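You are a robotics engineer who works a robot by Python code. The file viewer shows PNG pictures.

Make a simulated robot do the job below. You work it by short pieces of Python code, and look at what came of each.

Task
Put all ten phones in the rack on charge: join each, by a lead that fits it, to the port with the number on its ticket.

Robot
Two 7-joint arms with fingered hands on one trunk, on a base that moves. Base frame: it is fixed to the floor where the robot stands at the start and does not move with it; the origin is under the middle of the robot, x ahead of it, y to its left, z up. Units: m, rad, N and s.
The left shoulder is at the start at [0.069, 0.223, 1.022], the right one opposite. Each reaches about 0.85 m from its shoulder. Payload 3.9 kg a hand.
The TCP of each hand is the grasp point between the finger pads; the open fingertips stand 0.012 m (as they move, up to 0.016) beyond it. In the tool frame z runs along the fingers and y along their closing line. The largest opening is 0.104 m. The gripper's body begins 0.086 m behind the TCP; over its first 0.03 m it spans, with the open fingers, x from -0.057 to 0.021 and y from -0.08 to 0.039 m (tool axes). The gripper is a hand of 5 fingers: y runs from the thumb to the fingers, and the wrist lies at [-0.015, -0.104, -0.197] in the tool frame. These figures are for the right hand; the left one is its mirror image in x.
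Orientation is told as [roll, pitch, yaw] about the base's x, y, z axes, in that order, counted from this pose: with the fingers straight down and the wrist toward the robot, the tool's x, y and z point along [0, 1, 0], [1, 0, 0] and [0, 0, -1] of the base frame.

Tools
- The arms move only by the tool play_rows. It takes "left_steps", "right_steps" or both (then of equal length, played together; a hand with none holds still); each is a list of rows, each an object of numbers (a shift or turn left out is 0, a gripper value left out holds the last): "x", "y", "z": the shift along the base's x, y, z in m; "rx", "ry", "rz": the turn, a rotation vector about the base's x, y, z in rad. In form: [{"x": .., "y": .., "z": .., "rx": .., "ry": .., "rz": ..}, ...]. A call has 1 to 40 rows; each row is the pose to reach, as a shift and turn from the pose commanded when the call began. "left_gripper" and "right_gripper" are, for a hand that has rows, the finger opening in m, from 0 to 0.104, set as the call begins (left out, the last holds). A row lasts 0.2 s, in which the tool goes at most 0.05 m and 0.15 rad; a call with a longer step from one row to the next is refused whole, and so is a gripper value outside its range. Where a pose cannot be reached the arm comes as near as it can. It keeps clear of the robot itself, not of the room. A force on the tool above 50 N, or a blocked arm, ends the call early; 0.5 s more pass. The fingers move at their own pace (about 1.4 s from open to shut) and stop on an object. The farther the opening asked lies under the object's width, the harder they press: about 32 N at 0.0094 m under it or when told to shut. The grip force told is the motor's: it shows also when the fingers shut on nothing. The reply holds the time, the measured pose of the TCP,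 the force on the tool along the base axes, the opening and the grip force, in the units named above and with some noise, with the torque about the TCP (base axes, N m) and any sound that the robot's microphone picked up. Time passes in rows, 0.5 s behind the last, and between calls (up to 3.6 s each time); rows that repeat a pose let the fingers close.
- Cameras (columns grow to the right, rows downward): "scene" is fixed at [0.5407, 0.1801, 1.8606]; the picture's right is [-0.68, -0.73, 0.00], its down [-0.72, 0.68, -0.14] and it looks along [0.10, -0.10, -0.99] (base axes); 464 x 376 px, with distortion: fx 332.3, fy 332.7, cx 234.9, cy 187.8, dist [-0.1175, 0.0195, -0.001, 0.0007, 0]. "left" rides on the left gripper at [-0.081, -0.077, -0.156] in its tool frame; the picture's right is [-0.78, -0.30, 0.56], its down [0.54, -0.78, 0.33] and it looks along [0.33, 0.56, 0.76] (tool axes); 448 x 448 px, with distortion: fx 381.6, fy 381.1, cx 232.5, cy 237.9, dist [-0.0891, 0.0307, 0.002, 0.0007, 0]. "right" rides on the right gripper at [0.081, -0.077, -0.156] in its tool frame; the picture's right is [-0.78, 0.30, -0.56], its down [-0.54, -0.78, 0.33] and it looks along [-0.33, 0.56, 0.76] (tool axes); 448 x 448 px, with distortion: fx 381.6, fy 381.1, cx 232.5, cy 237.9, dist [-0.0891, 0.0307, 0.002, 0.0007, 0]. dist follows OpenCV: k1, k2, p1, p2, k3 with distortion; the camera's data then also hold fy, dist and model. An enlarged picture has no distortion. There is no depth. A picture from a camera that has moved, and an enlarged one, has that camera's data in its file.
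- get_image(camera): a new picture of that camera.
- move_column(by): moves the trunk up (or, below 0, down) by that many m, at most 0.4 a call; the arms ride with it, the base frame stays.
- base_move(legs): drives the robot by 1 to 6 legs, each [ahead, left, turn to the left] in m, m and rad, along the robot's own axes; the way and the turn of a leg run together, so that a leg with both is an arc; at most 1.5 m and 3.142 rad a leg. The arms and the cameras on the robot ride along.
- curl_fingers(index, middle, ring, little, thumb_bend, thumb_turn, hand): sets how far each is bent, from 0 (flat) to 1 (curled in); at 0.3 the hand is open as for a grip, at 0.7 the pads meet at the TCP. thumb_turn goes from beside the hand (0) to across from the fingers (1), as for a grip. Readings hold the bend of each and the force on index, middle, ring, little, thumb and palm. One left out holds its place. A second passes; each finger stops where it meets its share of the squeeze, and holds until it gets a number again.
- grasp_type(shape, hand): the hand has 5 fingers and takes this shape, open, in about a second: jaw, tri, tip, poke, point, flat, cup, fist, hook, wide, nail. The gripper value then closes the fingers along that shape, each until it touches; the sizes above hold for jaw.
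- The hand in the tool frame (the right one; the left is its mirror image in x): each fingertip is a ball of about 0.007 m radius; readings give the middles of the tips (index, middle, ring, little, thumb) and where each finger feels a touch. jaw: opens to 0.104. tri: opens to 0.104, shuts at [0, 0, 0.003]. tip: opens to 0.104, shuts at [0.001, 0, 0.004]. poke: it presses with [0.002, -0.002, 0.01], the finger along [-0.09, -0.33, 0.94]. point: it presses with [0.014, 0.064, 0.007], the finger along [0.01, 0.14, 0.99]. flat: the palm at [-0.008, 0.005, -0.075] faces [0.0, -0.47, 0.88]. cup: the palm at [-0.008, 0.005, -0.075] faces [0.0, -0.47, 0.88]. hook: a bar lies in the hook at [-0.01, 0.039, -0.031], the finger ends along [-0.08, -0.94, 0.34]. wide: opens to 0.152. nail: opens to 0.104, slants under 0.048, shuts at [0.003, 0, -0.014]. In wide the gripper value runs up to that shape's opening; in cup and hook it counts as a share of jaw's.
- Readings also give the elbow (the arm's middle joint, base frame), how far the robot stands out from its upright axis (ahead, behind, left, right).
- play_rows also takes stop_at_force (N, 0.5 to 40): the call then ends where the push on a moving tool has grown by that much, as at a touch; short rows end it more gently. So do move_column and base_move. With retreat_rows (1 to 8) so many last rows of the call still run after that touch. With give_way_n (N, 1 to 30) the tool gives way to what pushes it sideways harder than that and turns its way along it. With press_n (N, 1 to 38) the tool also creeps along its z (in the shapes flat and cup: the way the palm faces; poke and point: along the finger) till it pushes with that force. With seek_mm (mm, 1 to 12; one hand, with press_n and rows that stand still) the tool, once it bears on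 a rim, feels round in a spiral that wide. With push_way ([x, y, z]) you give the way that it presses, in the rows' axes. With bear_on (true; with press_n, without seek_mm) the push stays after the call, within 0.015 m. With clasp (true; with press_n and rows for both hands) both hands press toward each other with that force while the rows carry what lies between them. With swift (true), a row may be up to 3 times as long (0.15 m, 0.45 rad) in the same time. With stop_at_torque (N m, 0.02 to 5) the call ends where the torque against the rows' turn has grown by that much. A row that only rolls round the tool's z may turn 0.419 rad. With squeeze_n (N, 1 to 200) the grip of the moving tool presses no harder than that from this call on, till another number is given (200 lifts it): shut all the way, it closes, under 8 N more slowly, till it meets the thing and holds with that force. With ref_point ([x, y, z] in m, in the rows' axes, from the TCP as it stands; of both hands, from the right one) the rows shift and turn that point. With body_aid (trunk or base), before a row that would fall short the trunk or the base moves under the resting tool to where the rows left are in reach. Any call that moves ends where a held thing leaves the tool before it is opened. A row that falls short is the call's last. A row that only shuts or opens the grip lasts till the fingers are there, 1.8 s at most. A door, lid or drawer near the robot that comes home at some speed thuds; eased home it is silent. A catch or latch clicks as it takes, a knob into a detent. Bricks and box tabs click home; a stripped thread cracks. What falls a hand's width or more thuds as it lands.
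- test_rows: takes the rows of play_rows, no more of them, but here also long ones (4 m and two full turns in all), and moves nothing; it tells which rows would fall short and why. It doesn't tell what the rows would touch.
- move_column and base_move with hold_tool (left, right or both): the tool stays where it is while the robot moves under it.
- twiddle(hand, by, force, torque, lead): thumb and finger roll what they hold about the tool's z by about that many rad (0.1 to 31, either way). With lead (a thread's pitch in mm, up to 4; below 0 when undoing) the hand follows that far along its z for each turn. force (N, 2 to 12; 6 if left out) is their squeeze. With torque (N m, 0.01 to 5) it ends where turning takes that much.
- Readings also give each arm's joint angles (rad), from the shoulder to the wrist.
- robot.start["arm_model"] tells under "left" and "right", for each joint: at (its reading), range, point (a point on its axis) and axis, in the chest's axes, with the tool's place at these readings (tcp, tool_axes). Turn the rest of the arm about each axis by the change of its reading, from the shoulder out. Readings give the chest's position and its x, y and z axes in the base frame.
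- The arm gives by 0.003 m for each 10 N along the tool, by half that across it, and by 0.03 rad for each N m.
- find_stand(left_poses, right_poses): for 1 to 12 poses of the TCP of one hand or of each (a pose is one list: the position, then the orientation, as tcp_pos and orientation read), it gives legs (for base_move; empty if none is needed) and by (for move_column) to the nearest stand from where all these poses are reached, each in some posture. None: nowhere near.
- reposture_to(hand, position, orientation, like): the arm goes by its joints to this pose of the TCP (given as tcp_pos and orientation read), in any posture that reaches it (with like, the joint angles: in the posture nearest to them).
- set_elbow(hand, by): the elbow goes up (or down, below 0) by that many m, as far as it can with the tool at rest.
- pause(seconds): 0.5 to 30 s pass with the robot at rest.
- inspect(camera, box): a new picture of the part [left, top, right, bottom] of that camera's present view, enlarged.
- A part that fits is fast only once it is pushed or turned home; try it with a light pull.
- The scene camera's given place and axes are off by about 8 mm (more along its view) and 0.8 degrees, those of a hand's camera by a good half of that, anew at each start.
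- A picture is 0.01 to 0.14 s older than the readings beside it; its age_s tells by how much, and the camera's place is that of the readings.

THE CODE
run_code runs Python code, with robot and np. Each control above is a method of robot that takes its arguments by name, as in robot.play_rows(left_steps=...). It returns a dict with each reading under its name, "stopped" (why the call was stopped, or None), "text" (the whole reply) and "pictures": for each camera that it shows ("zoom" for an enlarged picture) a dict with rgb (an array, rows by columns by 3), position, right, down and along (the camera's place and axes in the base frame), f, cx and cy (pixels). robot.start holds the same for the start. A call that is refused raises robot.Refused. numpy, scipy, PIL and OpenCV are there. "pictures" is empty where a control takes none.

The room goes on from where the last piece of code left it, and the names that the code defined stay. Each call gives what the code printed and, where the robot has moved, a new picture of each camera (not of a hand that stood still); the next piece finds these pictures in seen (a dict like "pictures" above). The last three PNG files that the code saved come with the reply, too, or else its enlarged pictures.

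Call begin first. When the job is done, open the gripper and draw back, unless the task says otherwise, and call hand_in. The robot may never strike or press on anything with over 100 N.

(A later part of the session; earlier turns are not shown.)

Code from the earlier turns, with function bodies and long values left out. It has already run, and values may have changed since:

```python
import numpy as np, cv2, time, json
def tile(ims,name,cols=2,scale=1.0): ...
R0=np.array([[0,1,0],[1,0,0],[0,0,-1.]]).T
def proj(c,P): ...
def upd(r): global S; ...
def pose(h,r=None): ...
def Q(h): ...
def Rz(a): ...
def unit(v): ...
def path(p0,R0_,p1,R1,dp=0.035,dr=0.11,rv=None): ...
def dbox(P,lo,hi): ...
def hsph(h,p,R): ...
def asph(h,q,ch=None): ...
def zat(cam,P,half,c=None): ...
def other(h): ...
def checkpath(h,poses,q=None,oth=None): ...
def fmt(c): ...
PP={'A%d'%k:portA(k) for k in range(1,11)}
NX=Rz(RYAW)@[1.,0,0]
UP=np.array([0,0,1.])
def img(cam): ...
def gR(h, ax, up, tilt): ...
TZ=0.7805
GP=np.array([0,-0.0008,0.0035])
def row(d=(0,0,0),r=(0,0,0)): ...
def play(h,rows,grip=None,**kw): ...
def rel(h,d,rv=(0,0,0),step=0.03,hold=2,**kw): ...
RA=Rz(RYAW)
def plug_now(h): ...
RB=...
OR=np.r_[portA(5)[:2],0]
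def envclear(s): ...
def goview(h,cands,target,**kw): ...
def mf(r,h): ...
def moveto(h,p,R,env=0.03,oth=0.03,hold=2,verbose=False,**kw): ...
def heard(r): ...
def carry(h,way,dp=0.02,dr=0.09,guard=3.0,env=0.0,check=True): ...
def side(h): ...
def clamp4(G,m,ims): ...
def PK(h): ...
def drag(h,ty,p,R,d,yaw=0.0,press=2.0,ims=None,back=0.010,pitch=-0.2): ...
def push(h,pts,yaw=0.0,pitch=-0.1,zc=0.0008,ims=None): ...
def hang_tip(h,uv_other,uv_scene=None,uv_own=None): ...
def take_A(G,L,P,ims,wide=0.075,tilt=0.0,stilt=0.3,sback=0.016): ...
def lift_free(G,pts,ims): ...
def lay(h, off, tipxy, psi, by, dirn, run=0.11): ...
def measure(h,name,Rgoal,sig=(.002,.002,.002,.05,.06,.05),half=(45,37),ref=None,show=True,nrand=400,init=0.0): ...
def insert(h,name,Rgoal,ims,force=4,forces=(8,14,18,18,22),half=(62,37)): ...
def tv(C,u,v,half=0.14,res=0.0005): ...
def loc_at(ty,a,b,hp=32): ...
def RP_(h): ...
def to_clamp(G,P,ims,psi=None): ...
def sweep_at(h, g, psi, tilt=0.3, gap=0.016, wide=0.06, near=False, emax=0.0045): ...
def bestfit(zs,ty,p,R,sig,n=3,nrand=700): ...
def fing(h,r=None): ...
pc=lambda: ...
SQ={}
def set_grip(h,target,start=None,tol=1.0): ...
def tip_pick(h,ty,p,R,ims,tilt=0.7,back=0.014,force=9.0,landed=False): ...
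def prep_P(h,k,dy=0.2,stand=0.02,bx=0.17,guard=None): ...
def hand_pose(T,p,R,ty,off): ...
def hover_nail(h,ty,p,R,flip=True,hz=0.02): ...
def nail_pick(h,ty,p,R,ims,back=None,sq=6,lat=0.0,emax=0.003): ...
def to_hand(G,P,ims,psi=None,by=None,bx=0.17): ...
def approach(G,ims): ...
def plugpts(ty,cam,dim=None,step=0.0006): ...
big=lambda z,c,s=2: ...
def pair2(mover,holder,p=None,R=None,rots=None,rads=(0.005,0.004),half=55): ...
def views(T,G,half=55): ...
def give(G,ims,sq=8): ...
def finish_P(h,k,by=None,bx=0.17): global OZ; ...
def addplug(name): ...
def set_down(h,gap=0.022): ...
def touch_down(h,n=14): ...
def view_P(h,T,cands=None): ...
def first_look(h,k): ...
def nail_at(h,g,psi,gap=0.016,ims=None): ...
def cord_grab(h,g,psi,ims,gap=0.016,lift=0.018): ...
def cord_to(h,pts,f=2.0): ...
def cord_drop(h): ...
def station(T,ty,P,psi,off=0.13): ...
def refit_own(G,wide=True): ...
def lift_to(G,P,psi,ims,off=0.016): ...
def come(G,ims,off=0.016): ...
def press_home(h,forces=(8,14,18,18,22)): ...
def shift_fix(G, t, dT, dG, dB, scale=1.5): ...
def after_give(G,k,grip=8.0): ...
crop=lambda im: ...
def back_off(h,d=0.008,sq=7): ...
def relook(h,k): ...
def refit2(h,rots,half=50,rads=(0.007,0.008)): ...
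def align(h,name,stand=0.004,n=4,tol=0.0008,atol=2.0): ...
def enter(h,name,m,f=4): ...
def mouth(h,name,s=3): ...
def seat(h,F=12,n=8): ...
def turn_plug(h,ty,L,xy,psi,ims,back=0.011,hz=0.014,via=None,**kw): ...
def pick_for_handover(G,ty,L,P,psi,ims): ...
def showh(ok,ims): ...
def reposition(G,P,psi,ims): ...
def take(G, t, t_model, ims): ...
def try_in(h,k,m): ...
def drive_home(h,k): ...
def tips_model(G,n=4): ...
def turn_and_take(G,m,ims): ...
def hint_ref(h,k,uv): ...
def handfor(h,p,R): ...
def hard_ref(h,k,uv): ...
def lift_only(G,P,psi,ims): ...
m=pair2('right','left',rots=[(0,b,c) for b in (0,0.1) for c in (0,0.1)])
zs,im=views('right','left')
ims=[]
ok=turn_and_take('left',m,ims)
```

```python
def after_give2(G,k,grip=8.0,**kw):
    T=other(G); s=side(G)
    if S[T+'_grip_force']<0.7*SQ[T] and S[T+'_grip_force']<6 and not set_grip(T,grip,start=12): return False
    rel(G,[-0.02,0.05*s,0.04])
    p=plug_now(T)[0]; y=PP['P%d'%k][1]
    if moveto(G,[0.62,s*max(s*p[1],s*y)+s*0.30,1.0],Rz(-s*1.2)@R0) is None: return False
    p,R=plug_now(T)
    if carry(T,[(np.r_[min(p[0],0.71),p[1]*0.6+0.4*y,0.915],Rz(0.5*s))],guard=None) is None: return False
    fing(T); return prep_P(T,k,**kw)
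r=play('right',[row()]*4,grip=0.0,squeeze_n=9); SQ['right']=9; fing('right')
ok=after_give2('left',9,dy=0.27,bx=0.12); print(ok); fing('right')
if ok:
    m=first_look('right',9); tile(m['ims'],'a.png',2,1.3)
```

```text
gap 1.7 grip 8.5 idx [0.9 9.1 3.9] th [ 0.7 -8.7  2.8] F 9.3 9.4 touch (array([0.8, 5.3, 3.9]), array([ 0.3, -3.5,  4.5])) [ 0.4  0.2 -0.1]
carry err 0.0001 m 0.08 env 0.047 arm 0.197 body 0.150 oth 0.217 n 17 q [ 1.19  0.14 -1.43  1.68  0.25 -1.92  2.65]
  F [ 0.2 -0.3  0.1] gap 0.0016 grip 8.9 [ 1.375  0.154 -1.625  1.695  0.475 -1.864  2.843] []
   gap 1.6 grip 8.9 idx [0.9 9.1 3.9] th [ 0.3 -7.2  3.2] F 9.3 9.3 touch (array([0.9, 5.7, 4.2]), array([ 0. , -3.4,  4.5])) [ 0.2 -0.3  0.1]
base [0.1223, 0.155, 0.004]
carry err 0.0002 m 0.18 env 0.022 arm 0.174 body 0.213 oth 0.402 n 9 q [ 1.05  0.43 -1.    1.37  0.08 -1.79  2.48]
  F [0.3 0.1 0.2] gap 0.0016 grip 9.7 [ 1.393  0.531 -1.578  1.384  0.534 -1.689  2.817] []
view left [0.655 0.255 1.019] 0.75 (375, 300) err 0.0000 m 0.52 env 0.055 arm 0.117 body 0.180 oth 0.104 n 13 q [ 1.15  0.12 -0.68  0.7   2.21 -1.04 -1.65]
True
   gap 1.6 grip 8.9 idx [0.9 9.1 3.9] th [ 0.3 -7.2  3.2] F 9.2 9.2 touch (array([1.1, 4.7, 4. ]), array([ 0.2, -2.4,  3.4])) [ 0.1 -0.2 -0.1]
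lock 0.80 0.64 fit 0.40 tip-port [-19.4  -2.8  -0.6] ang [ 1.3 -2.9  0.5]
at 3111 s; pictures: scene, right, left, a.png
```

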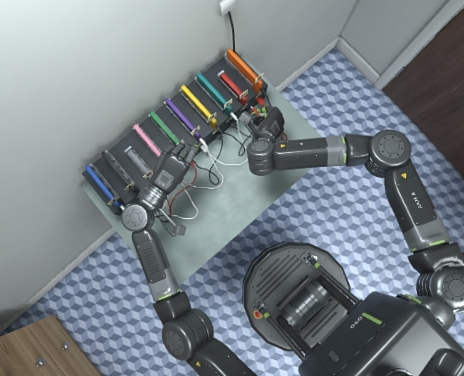

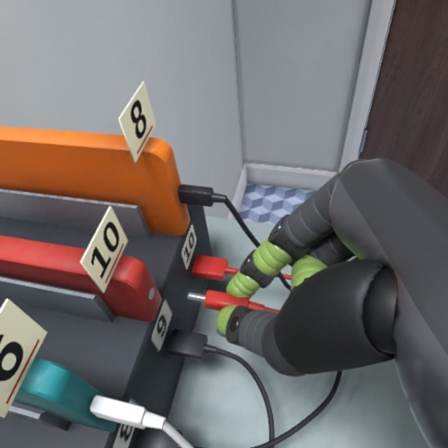

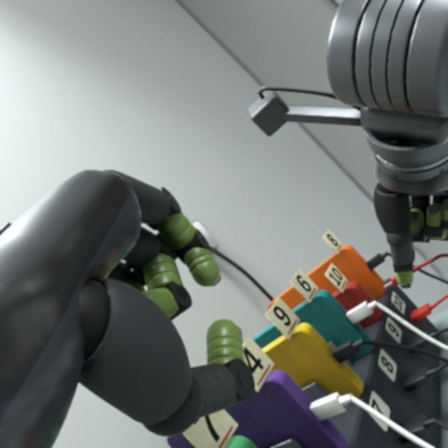

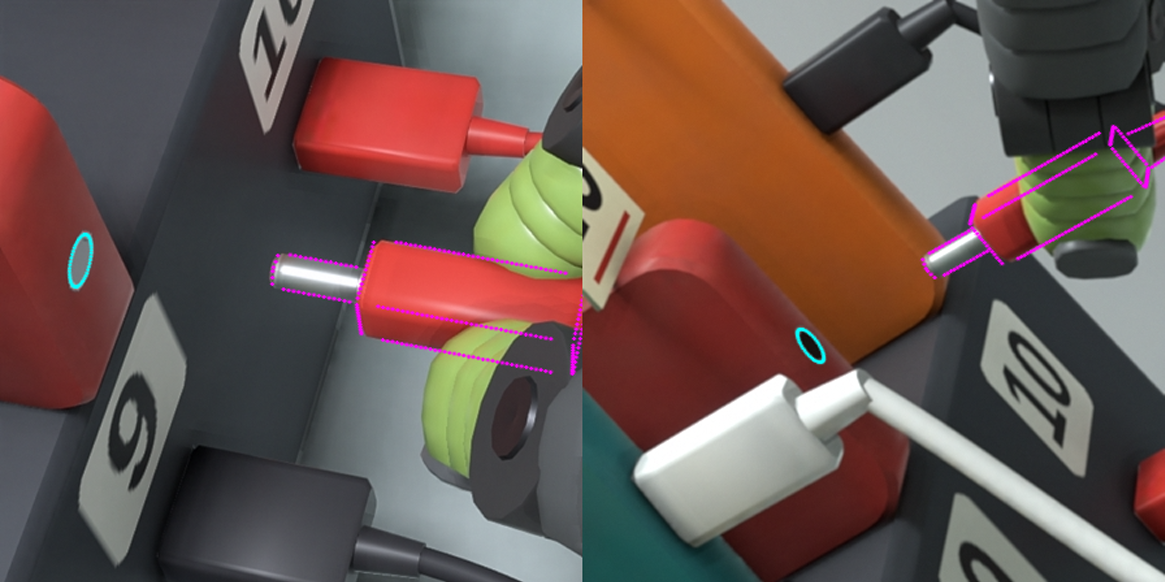

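```python
m2=try_in('right',9,m); print(Q('right').round(2))
```

```text
lock 0.77 1.00 fit 0.43 tip-port [-5.8  0.7 -0.4] ang [-1.6 -0.2  0.8]
  advance stopped in row 12 (r [-2.5  0.9  0.3] []
  press 4 [ -27.9 -240.2  903.2] [-3.1 -0.5  0.1] 8.8 []
lock 0.42 1.00 fit 0.34 tip-port [ 3.1  0.3 -0.1] ang [-2.8 -0.3  0.9]
   gap 1.6 grip 8.8 idx [0.9 9.1 3.9] th [-1.5 -9.1  3.7] F 9.5 9.4 touch (array([1.5, 4.4, 3.7]), array([-0.6, -3.1,  4. ])) [-3.1 -0.5  0.1]
[ 1.41  0.45 -1.56  1.21  0.56 -1.66  2.71]
at 3118 s; pictures: scene, right, a.png
```

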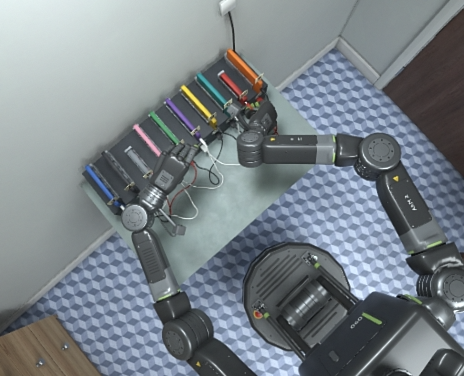

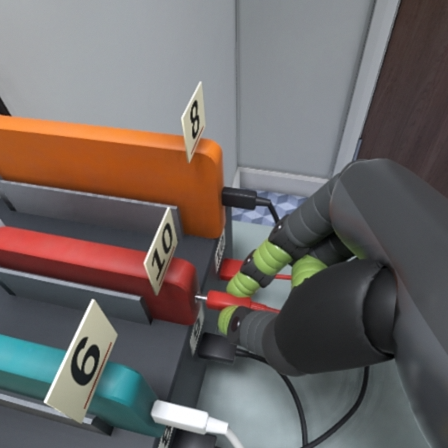

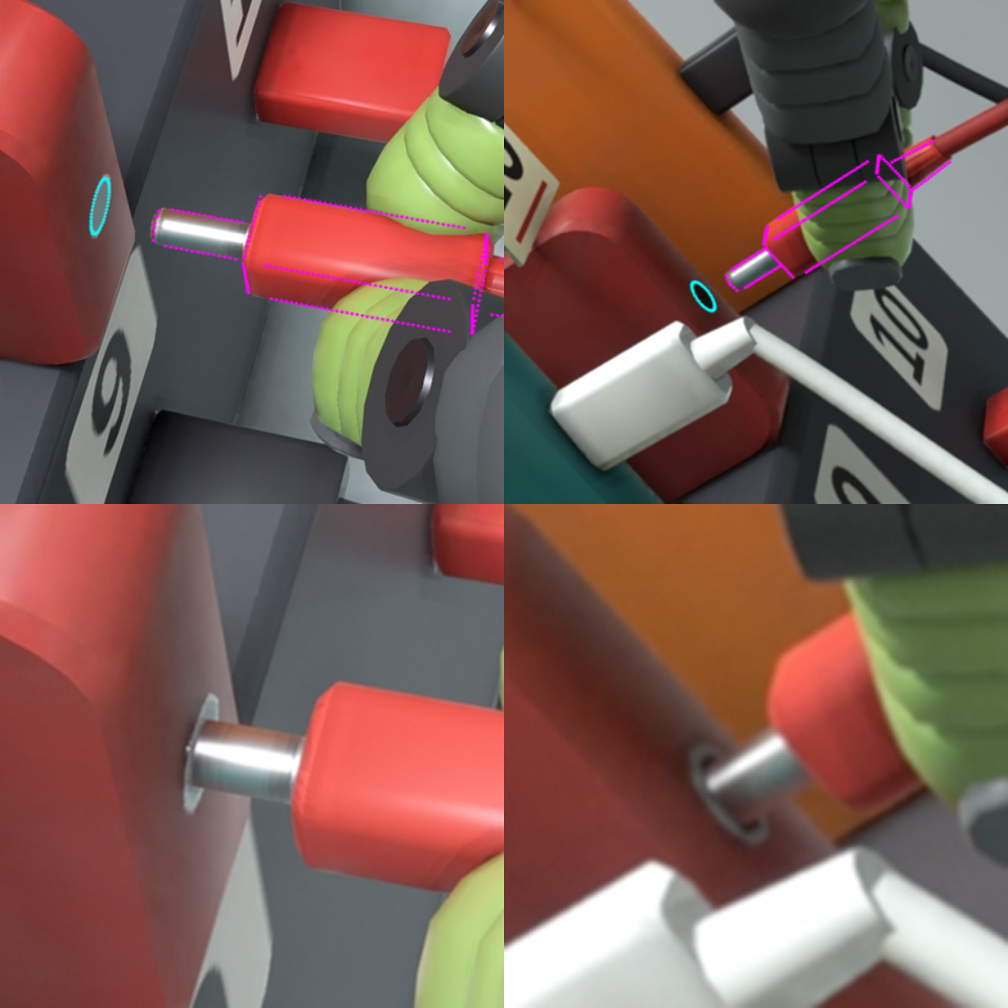

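```python
ok=drive_home('right',9); print(ok)
```

```text
gap 0.5 grip 16.6 idx [0.9 9.1 3.9] th [-1.5 -9.1  3.7] F 16.6 16.3 touch (array([0.5, 4.8, 3.8]), array([-0.4, -3.4,  3.1])) [-3.3  0.1  0.1]
  press 7 [ -24.9 -238.6  903.4] [-5.2 -0.3 -0.1] 16.7 []
  press 10 [ -21.7 -237.7  903.2] [-6.8 -0.3 -0.1] 17.3 ['heard: snap']
  seat [ -20.2 -239.1  902.3] [-10.5  -0.3   0.2] []
   gap 0.9 grip 16.9 idx [0.9 9.1 3.9] th [-1.5 -9.1  3.7] F 17.6 17.6 touch (array([0.5, 4.9, 3.7]), array([-0.7, -3.7,  2.6])) [-10.5  -0.3   0.2]
True
at 3125 s; pictures: scene, right, a.png
```

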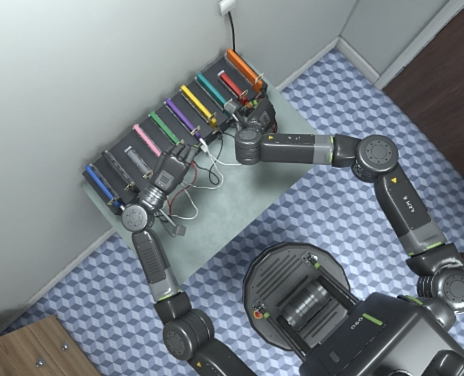

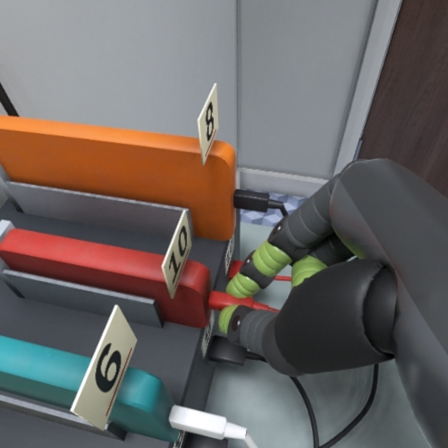

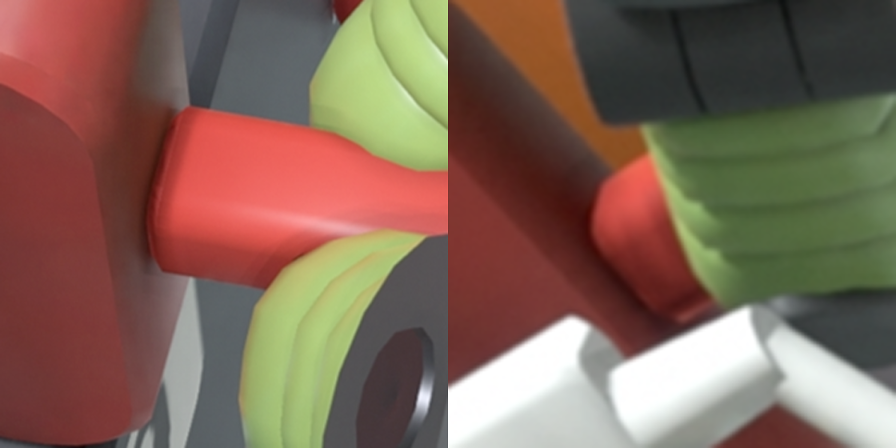

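```python
finish_P('right',9); addplug('P9')
```

```text
released at [-0.8 -0.4 -0.3] []
parked True [ 1.56  1.78 -1.4   2.12  1.64 -1.02 -0.01] [ 1.6   1.78 -1.44  2.1   1.65 -1.01 -0.02]
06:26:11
at 3143 s; pictures: scene, right, left, a.png, b.png
```

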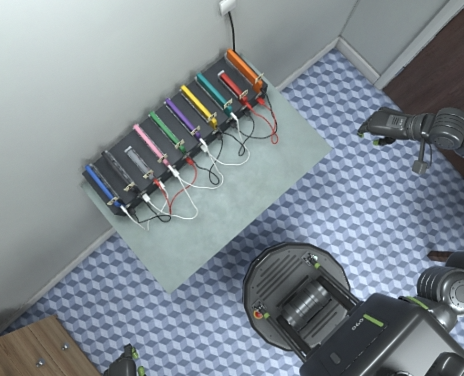

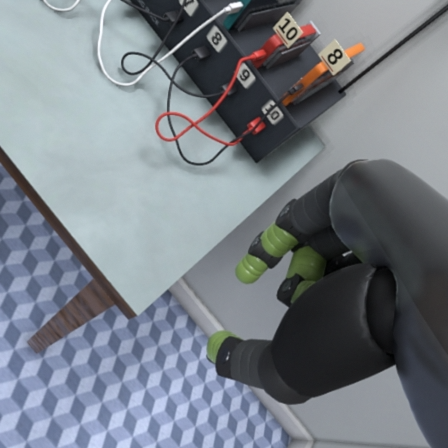

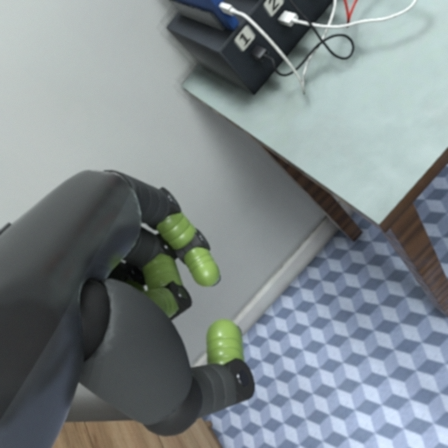

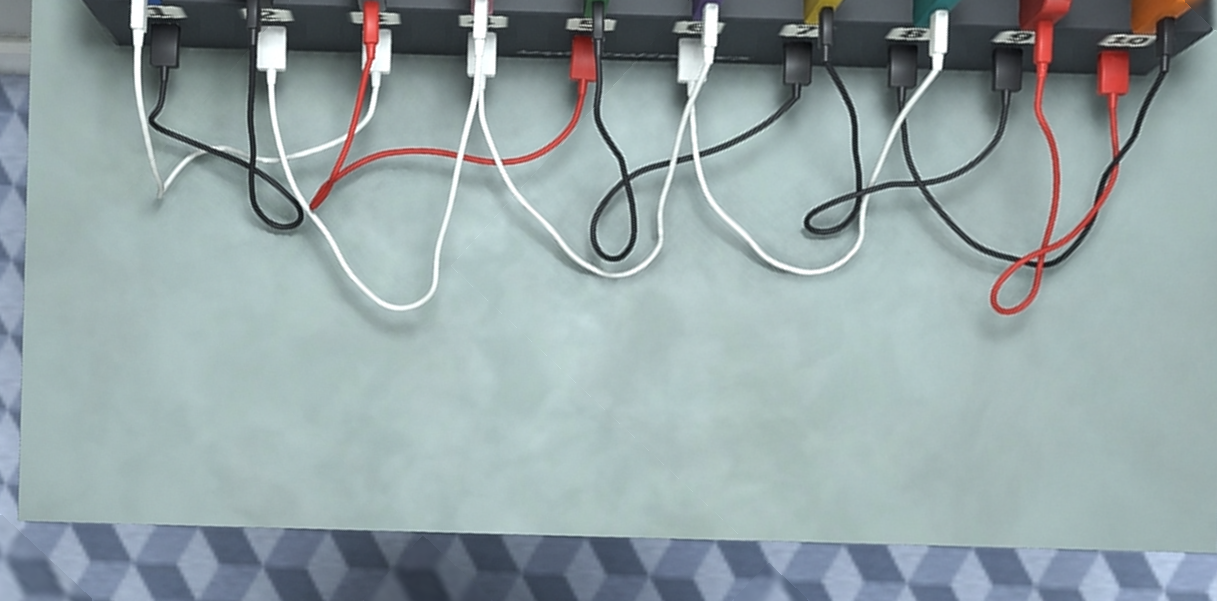

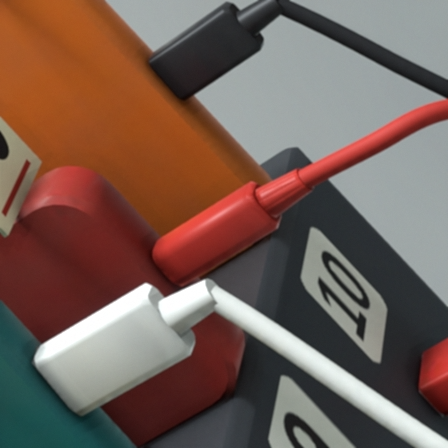

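```python
def joints(h,ks,name='a.png',w=200):
    c=img(h); out=[]
    for pre in 'PA':
        for k in ks:
            P_=PP['%s%d'%(pre,k)]-0.006*NX; z=zat(h,P_,37,c=c); u=proj(z,P_); ww=int(np.clip(0.045*z['f']/((P_-z['position'])@z['along']),120,448))
            a=cv2.getRectSubPix((255*(z['rgb']/255.)**0.75).astype(np.uint8),(ww,ww),(float(u[0]),float(u[1]))); a=cv2.resize(a,(400,400),interpolation=cv2.INTER_CUBIC)
            v=unit(z['position']-P_); cv2.putText(a,'%s%d %.0fdeg'%(pre,k,np.degrees(np.arcsin(-v@NX))),(6,22),0,0.7,(255,0,255),2); out.append(a)
    tile(out,name,len(ks),1)
def tour(h,ks,dy,dx=(-0.03,-0.045,-0.06),zs=(1.10,1.14,1.18)):
    T=(PP['A%d'%ks[len(ks)//2]]+PP['P%d'%ks[len(ks)//2]])/2
    cands=[np.r_[(T+RA@[a,dy,0])[:2],z] for a,z in zip(dx,zs)]
    r=goview(h,cands,T,env=0.03)
    if r is not None: joints(h,ks)
    return r is not None
tour('left',[1,2,3],0.16)
```

```text
view left [0.788 0.461 1.14 ] -1.7 (375, 300) err 0.0000 m 0.45 env 0.064 arm 0.248 body 0.251 oth 0.519 n 14 q [ 1.44  0.71 -1.3   0.99  1.58 -1.12  1.26]
at 3147 s; pictures: scene, left, a.png
```

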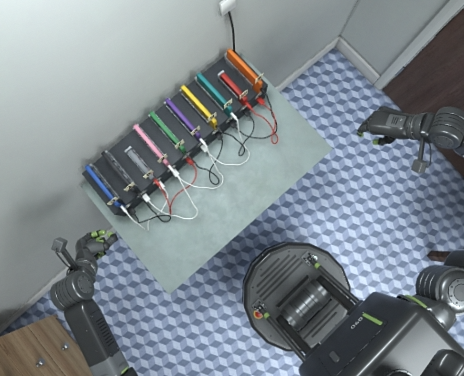

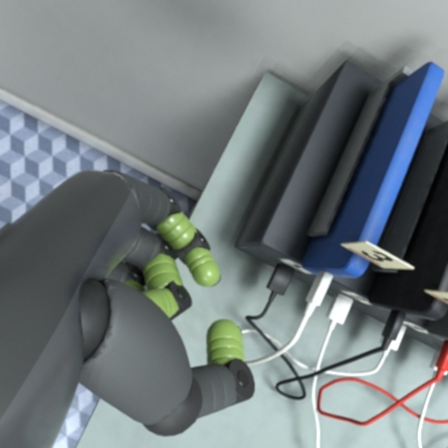

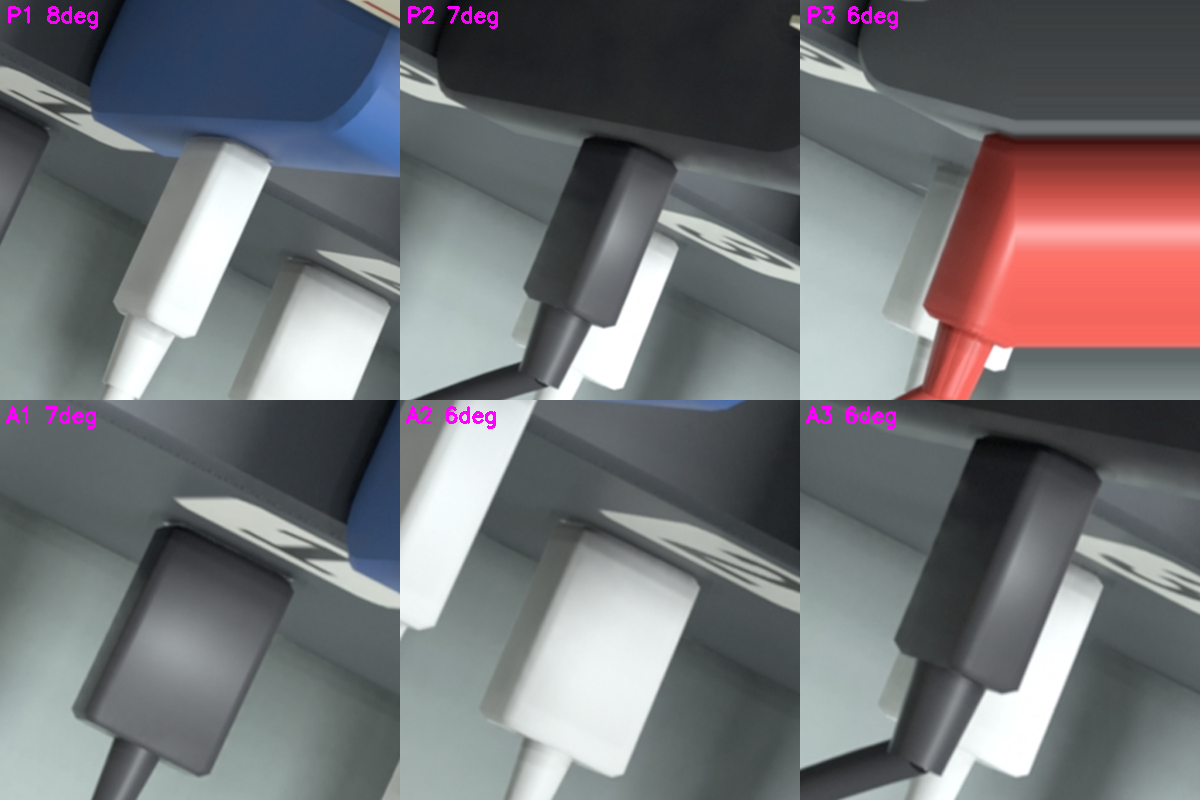

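```python
rel('left',RA@[0.012,-0.15,0.0],hold=3); print(envclear(asph('left',Q('left')))); joints('left',[2,3,4],'a.png')
rel('left',RA@[0.0,-0.12,0.0],hold=3) if checkpath('left',path(*pose('left'),pose('left')[0]+RA@[0,-0.12,0],pose('left')[1]))['env']>0.025 else print('no')
joints('left',[4,5,6],'b.png')
```

```text
-0.002572496769194195
no
at 3149 s; pictures: scene, left, a.png, b.png
```

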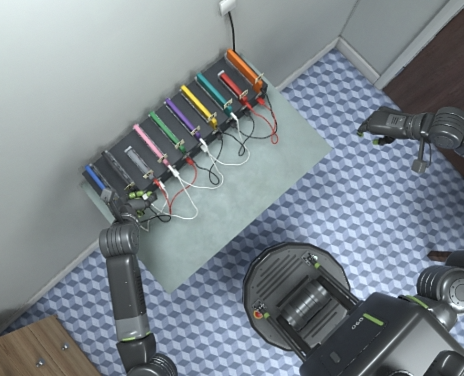

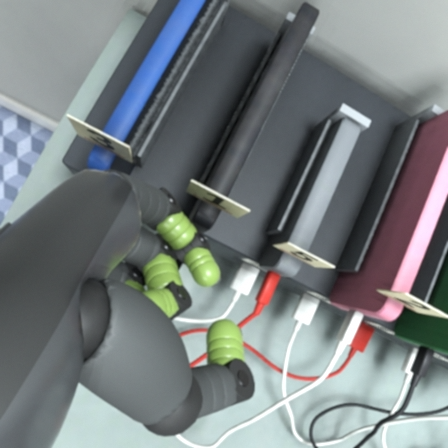

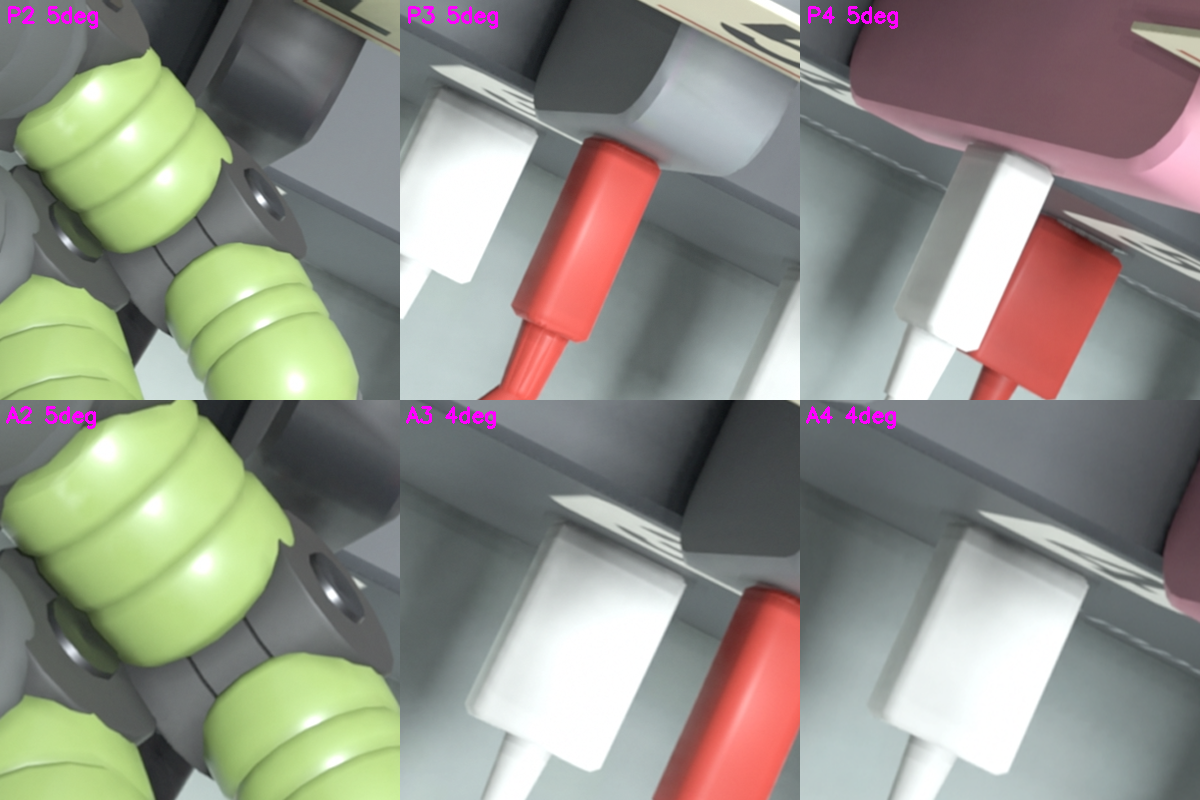

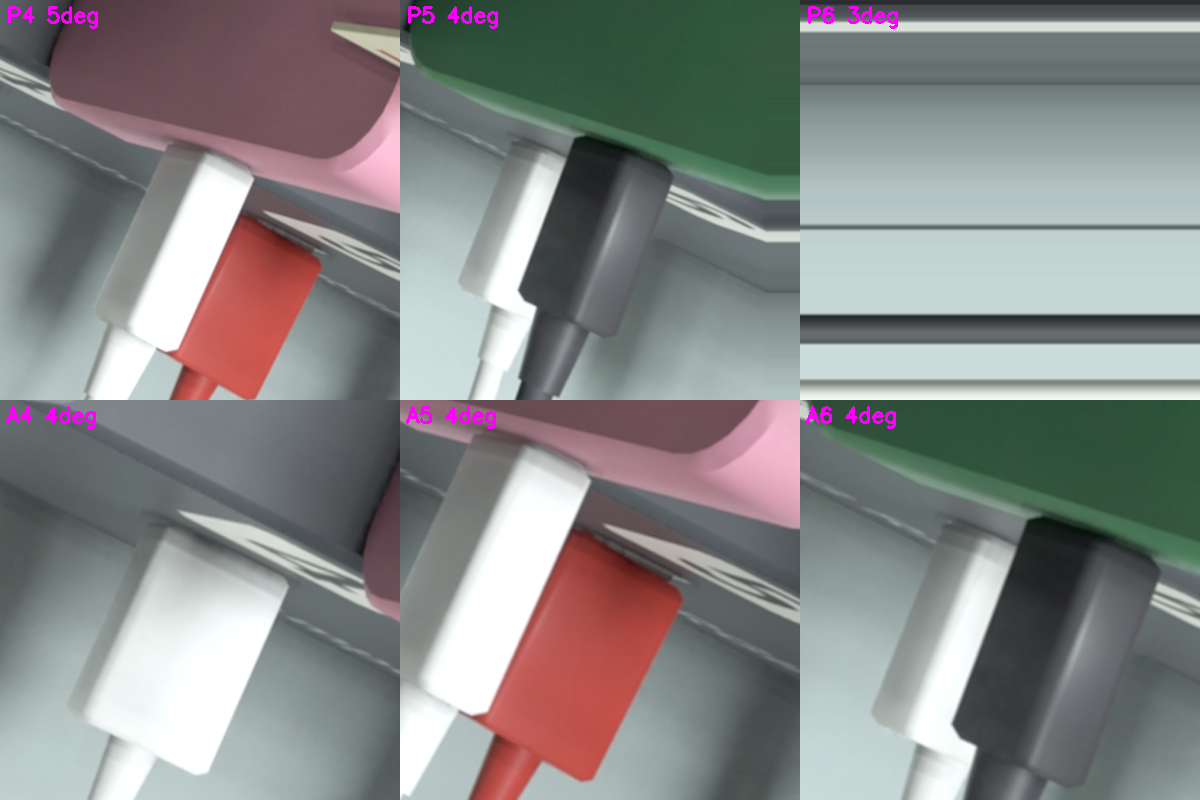

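```python
print(mf(S,'left').round(2),S['left_finger forces'],heard(S),pose('left')[0])
ph,Rh=pose('left'); s_=hsph('left',ph,Rh); Pq=(s_[:,:3]-OR)@RA
for n,b in RB.items():
    d=dbox(Pq,*b)-s_[:,3]
    if d.min()<0.02: print(n,round(float(d.min()),4),int(d.argmin()),s_[d.argmin()].round(3))
print([(ph+Rh@np.array(t)).round(3) for t in S['left_fingertips']])
rel('left',[-0.01,0,0.05],hold=3); print(envclear(asph('left',Q('left'))))
joints('left',[1,2,3],'a.png')
```

```text
[ 0.19 -0.   -0.24] [0.0, 0.1, 0.1, 0.1, 0.1, 0.0] [] [0.7923 0.2703 0.9528]
phones -0.0042 1 [0.823 0.319 0.953 0.011]
tick 0.0016 1 [0.823 0.319 0.953 0.011]
[array([0.805, 0.287, 0.954]), array([0.783, 0.307, 0.982]), array([0.768, 0.318, 0.98 ]), array([0.758, 0.328, 0.98 ]), array([0.782, 0.272, 0.974])]
0.02700598251167795
at 3150 s; pictures: scene, left, a.png
```

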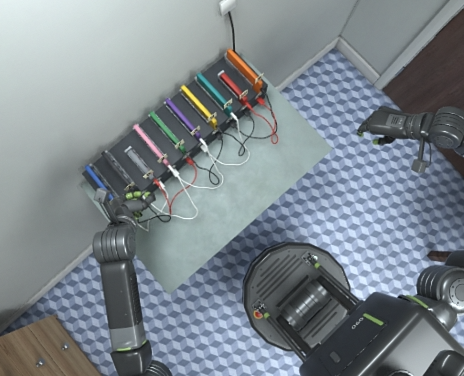

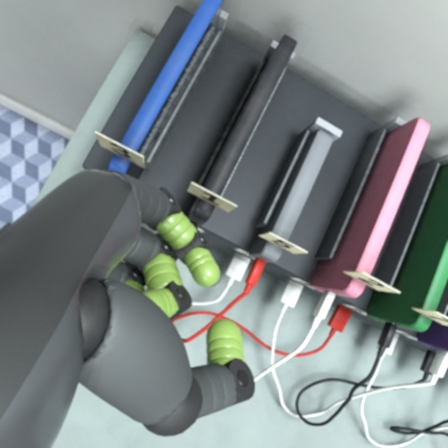

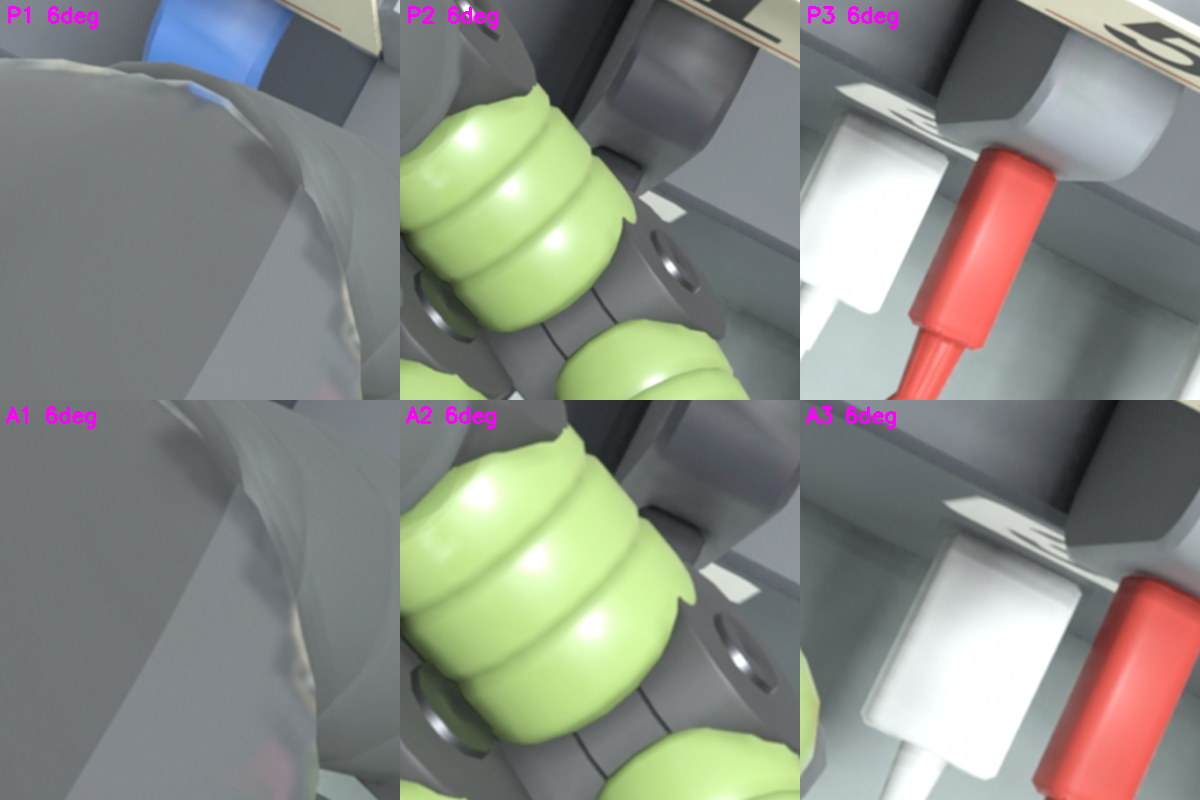

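```python
def slide(h,d,env=0.02):
    p,R=pose(h); c=checkpath(h,path(p,R,p+d,R)); print(fmt(c))
    if c['env']<env or c['err']>0.003 or c['oth']<0.03 or c['body']<0: print('no'); return False
    r=rel(h,d,hold=3); return not r['stopped']
if slide('left',RA@[0.004,-0.115,0.005]): joints('left',[5,6,7],'a.png')
if slide('left',RA@[0.0,-0.12,0.0]): joints('left',[7,8,9],'b.png')
```

```text
err 0.0000 m 0.69 env 0.026 arm 0.229 body 0.217 oth 0.447 n 4 q [ 1.59  0.29 -1.44  1.06  1.42 -1.13  1.82]
err 0.0000 m 0.36 env 0.028 arm 0.229 body 0.179 oth 0.345 n 4 q [ 1.61 -0.04 -1.45  0.78  1.37 -1.12  1.88]
at 3154 s; pictures: scene, left, a.png, b.png
```

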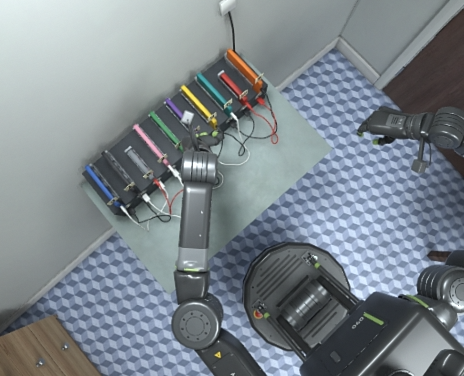

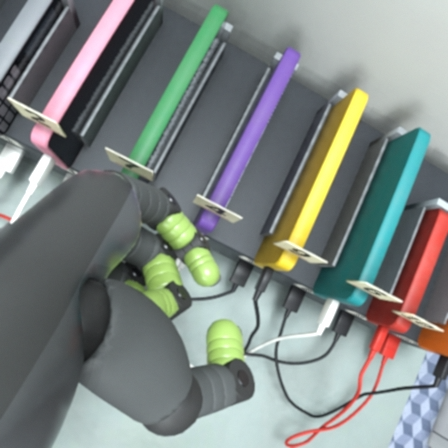

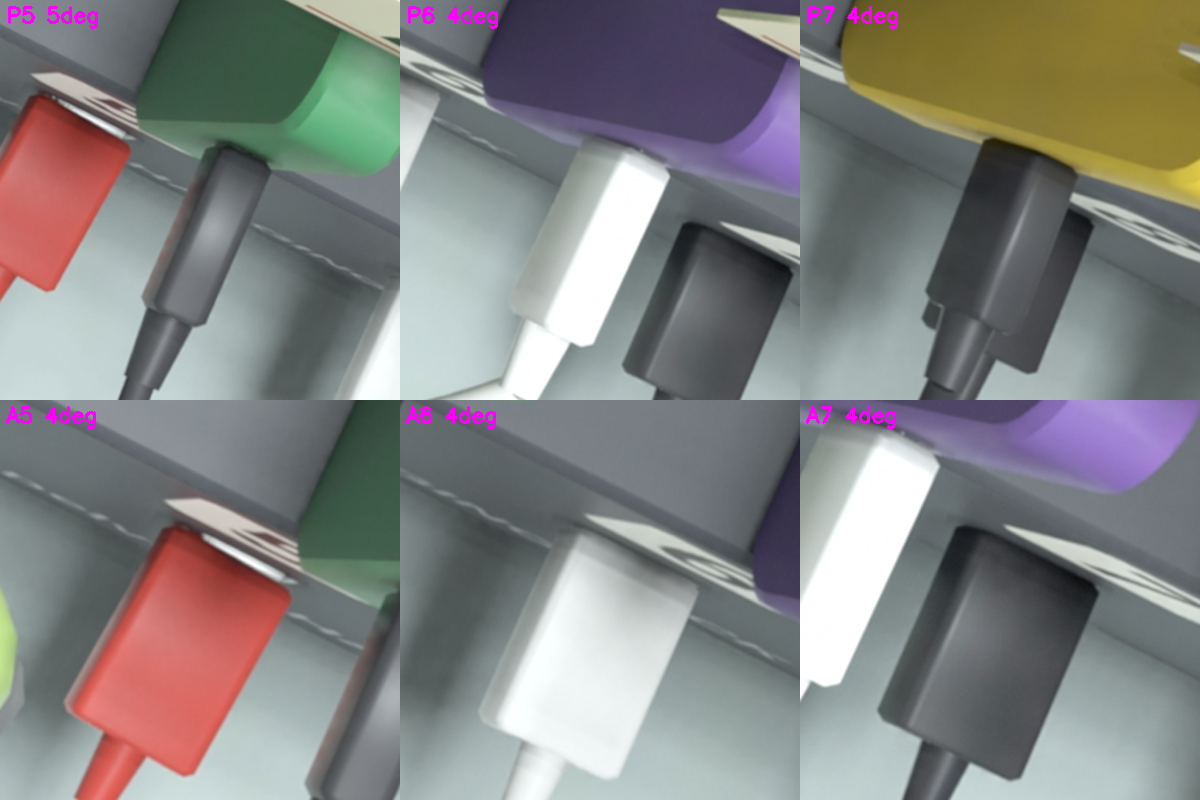

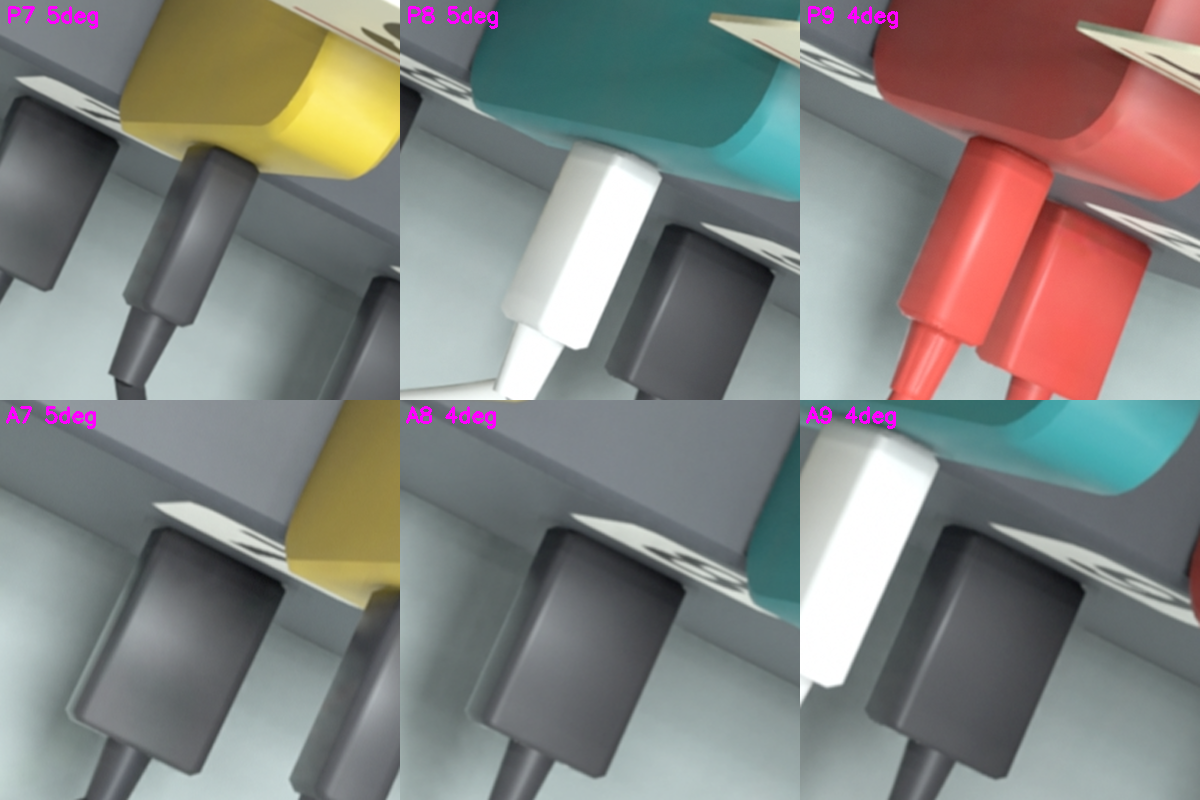

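```python
def bigjoint(h,names,name='a.png',w=0.026):
    c=img(h); out=[]
    for n in names:
        P_=PP[n]-0.003*NX; z=zat(h,P_,37,c=c); u=proj(z,P_); ww=int(np.clip(w*z['f']/((P_-z['position'])@z['along']),80,448))
        a=cv2.getRectSubPix((255*(z['rgb']/255.)**0.75).astype(np.uint8),(ww,ww),(float(u[0]),float(u[1]))); a=cv2.resize(a,(400,400),interpolation=cv2.INTER_CUBIC)
        v=unit(z['position']-P_); cv2.putText(a,'%s %.1fdeg'%(n,np.degrees(np.arcsin(-v@NX))),(6,22),0,0.7,(255,0,255),2); out.append(a)
    return out
O=[]
if slide('left',RA@[0.012,-0.09,0.012]): O+=bigjoint('left',['P9','A9','P10','A10'])
if slide('left',RA@[0.0,0.10,0.0]): O+=bigjoint('left',['P7','A7','P8','A8'])
if slide('left',RA@[0.0,0.11,0.0]): O+=bigjoint('left',['P5','A5','P6','A6'])
tile(O,'a.png',4,0.85)
```

```text
err 0.0644 m 0.05 env 0.030 arm 0.231 body 0.130 oth 0.305 n 3 q [ 1.68 -0.35 -1.55  0.21  1.58 -1.07  1.7 ]
no
err 0.0000 m 0.48 env 0.028 arm 0.229 body 0.192 oth 0.373 n 3 q [ 1.59  0.25 -1.44  1.04  1.4  -1.14  1.84]
err 0.0000 m 0.71 env 0.029 arm 0.232 body 0.218 oth 0.454 n 4 q [ 1.6   0.48 -1.43  1.11  1.5  -1.14  1.67]
at 3157 s; pictures: scene, left, a.png
```

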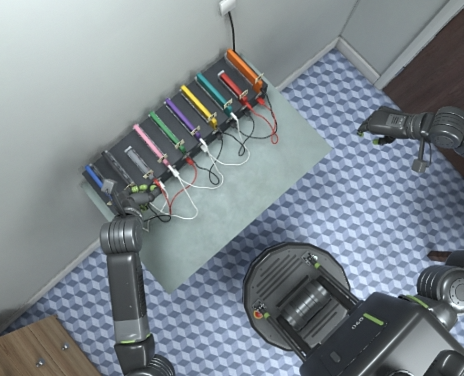

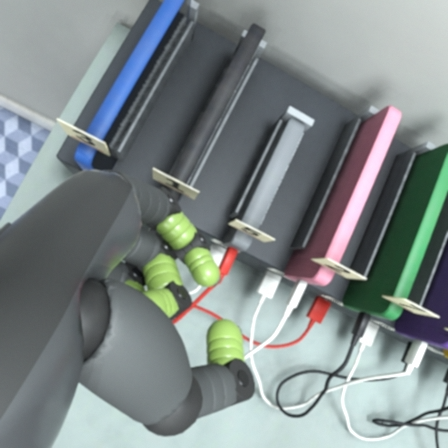

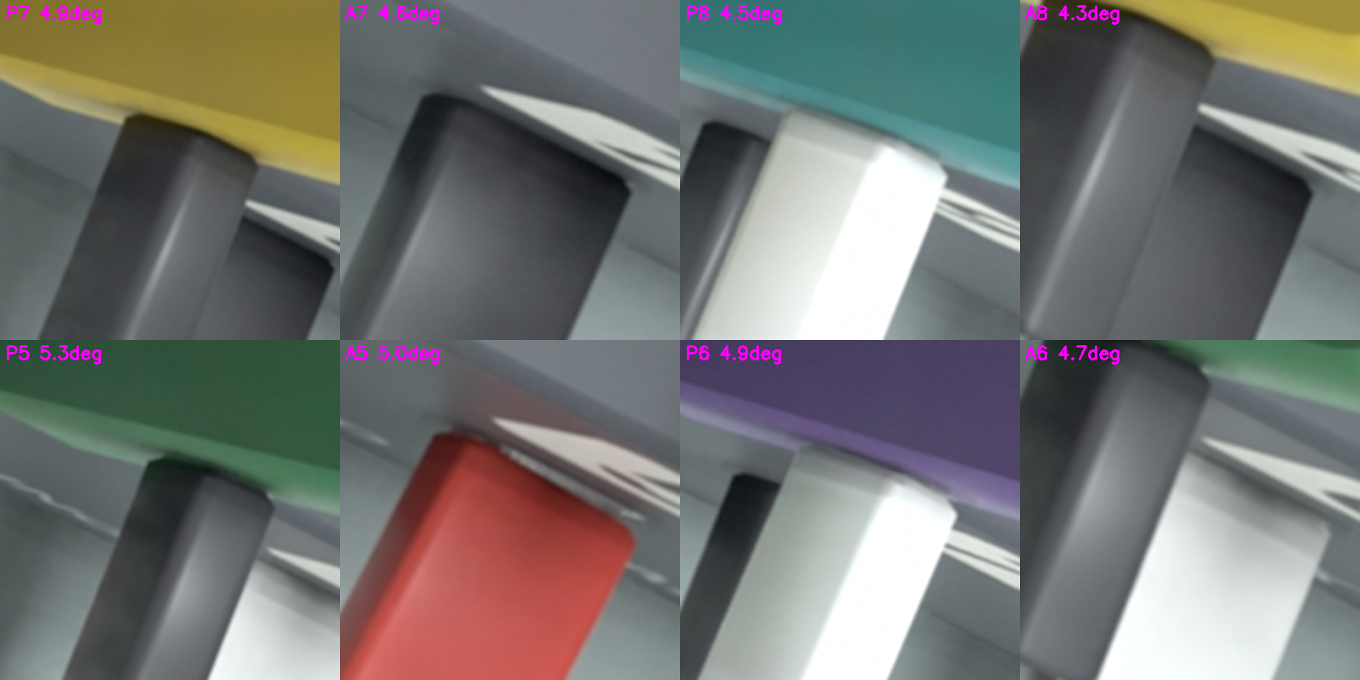

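```python
O=[]
if slide('left',RA@[0.008,0.13,0.0]): O+=bigjoint('left',['P1','A1','P2','A2'])
if slide('left',RA@[0.0,-0.075,0.004]): O+=bigjoint('left',['P3','A3','P4','A4'])
tile(O,'a.png',4,0.85)
def rc_ex(h,p,R,ex):
    s=hsph(h,p,R); Pq=(s[:,:3]-OR)@RA; d={n:float((dbox(Pq,*b)-s[:,3]).min()) for n,b in RB.items() if n not in ex}; n=min(d,key=d.get); return n,round(d[n],4),'table',round(float((s[:,2]-s[:,3]).min()-TZ),4)
print(S['right_shape'],S['right_finger_gap'])
for tilt in (0.6,0.7,0.8,0.9,1.0):
    Rg=gR('right',NX,UP,tilt); g=PP['A5']-0.017*NX; print(tilt,rc_ex('right',g-Rg@GP,Rg,['A5','rack']),rc_ex('right',g-Rg@GP,Rg,['A5']))
```

```text
err 0.0000 m 0.83 env 0.026 arm 0.235 body 0.247 oth 0.504 n 4 q [ 1.56  0.64 -1.37  0.98  1.6  -1.18  1.35]
err 0.0000 m 0.85 env 0.028 arm 0.236 body 0.248 oth 0.505 n 3 q [ 1.59  0.55 -1.41  1.06  1.55 -1.15  1.54]
tip 0.0275
0.6 ('P4', 0.007, 'table', 0.0577) ('P4', 0.007, 'table', 0.0577)
0.7 ('A4', 0.0134, 'table', 0.0568) ('A4', 0.0134, 'table', 0.0568)
0.8 ('A4', 0.0125, 'table', 0.0521) ('A4', 0.0125, 'table', 0.0521)
0.9 ('A4', 0.0116, 'table', 0.045) ('A4', 0.0116, 'table', 0.045)
1.0 ('A4', 0.0109, 'table', 0.0378) ('A4', 0.0109, 'table', 0.0378)
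at 3160 s; pictures: scene, left, a.png
```

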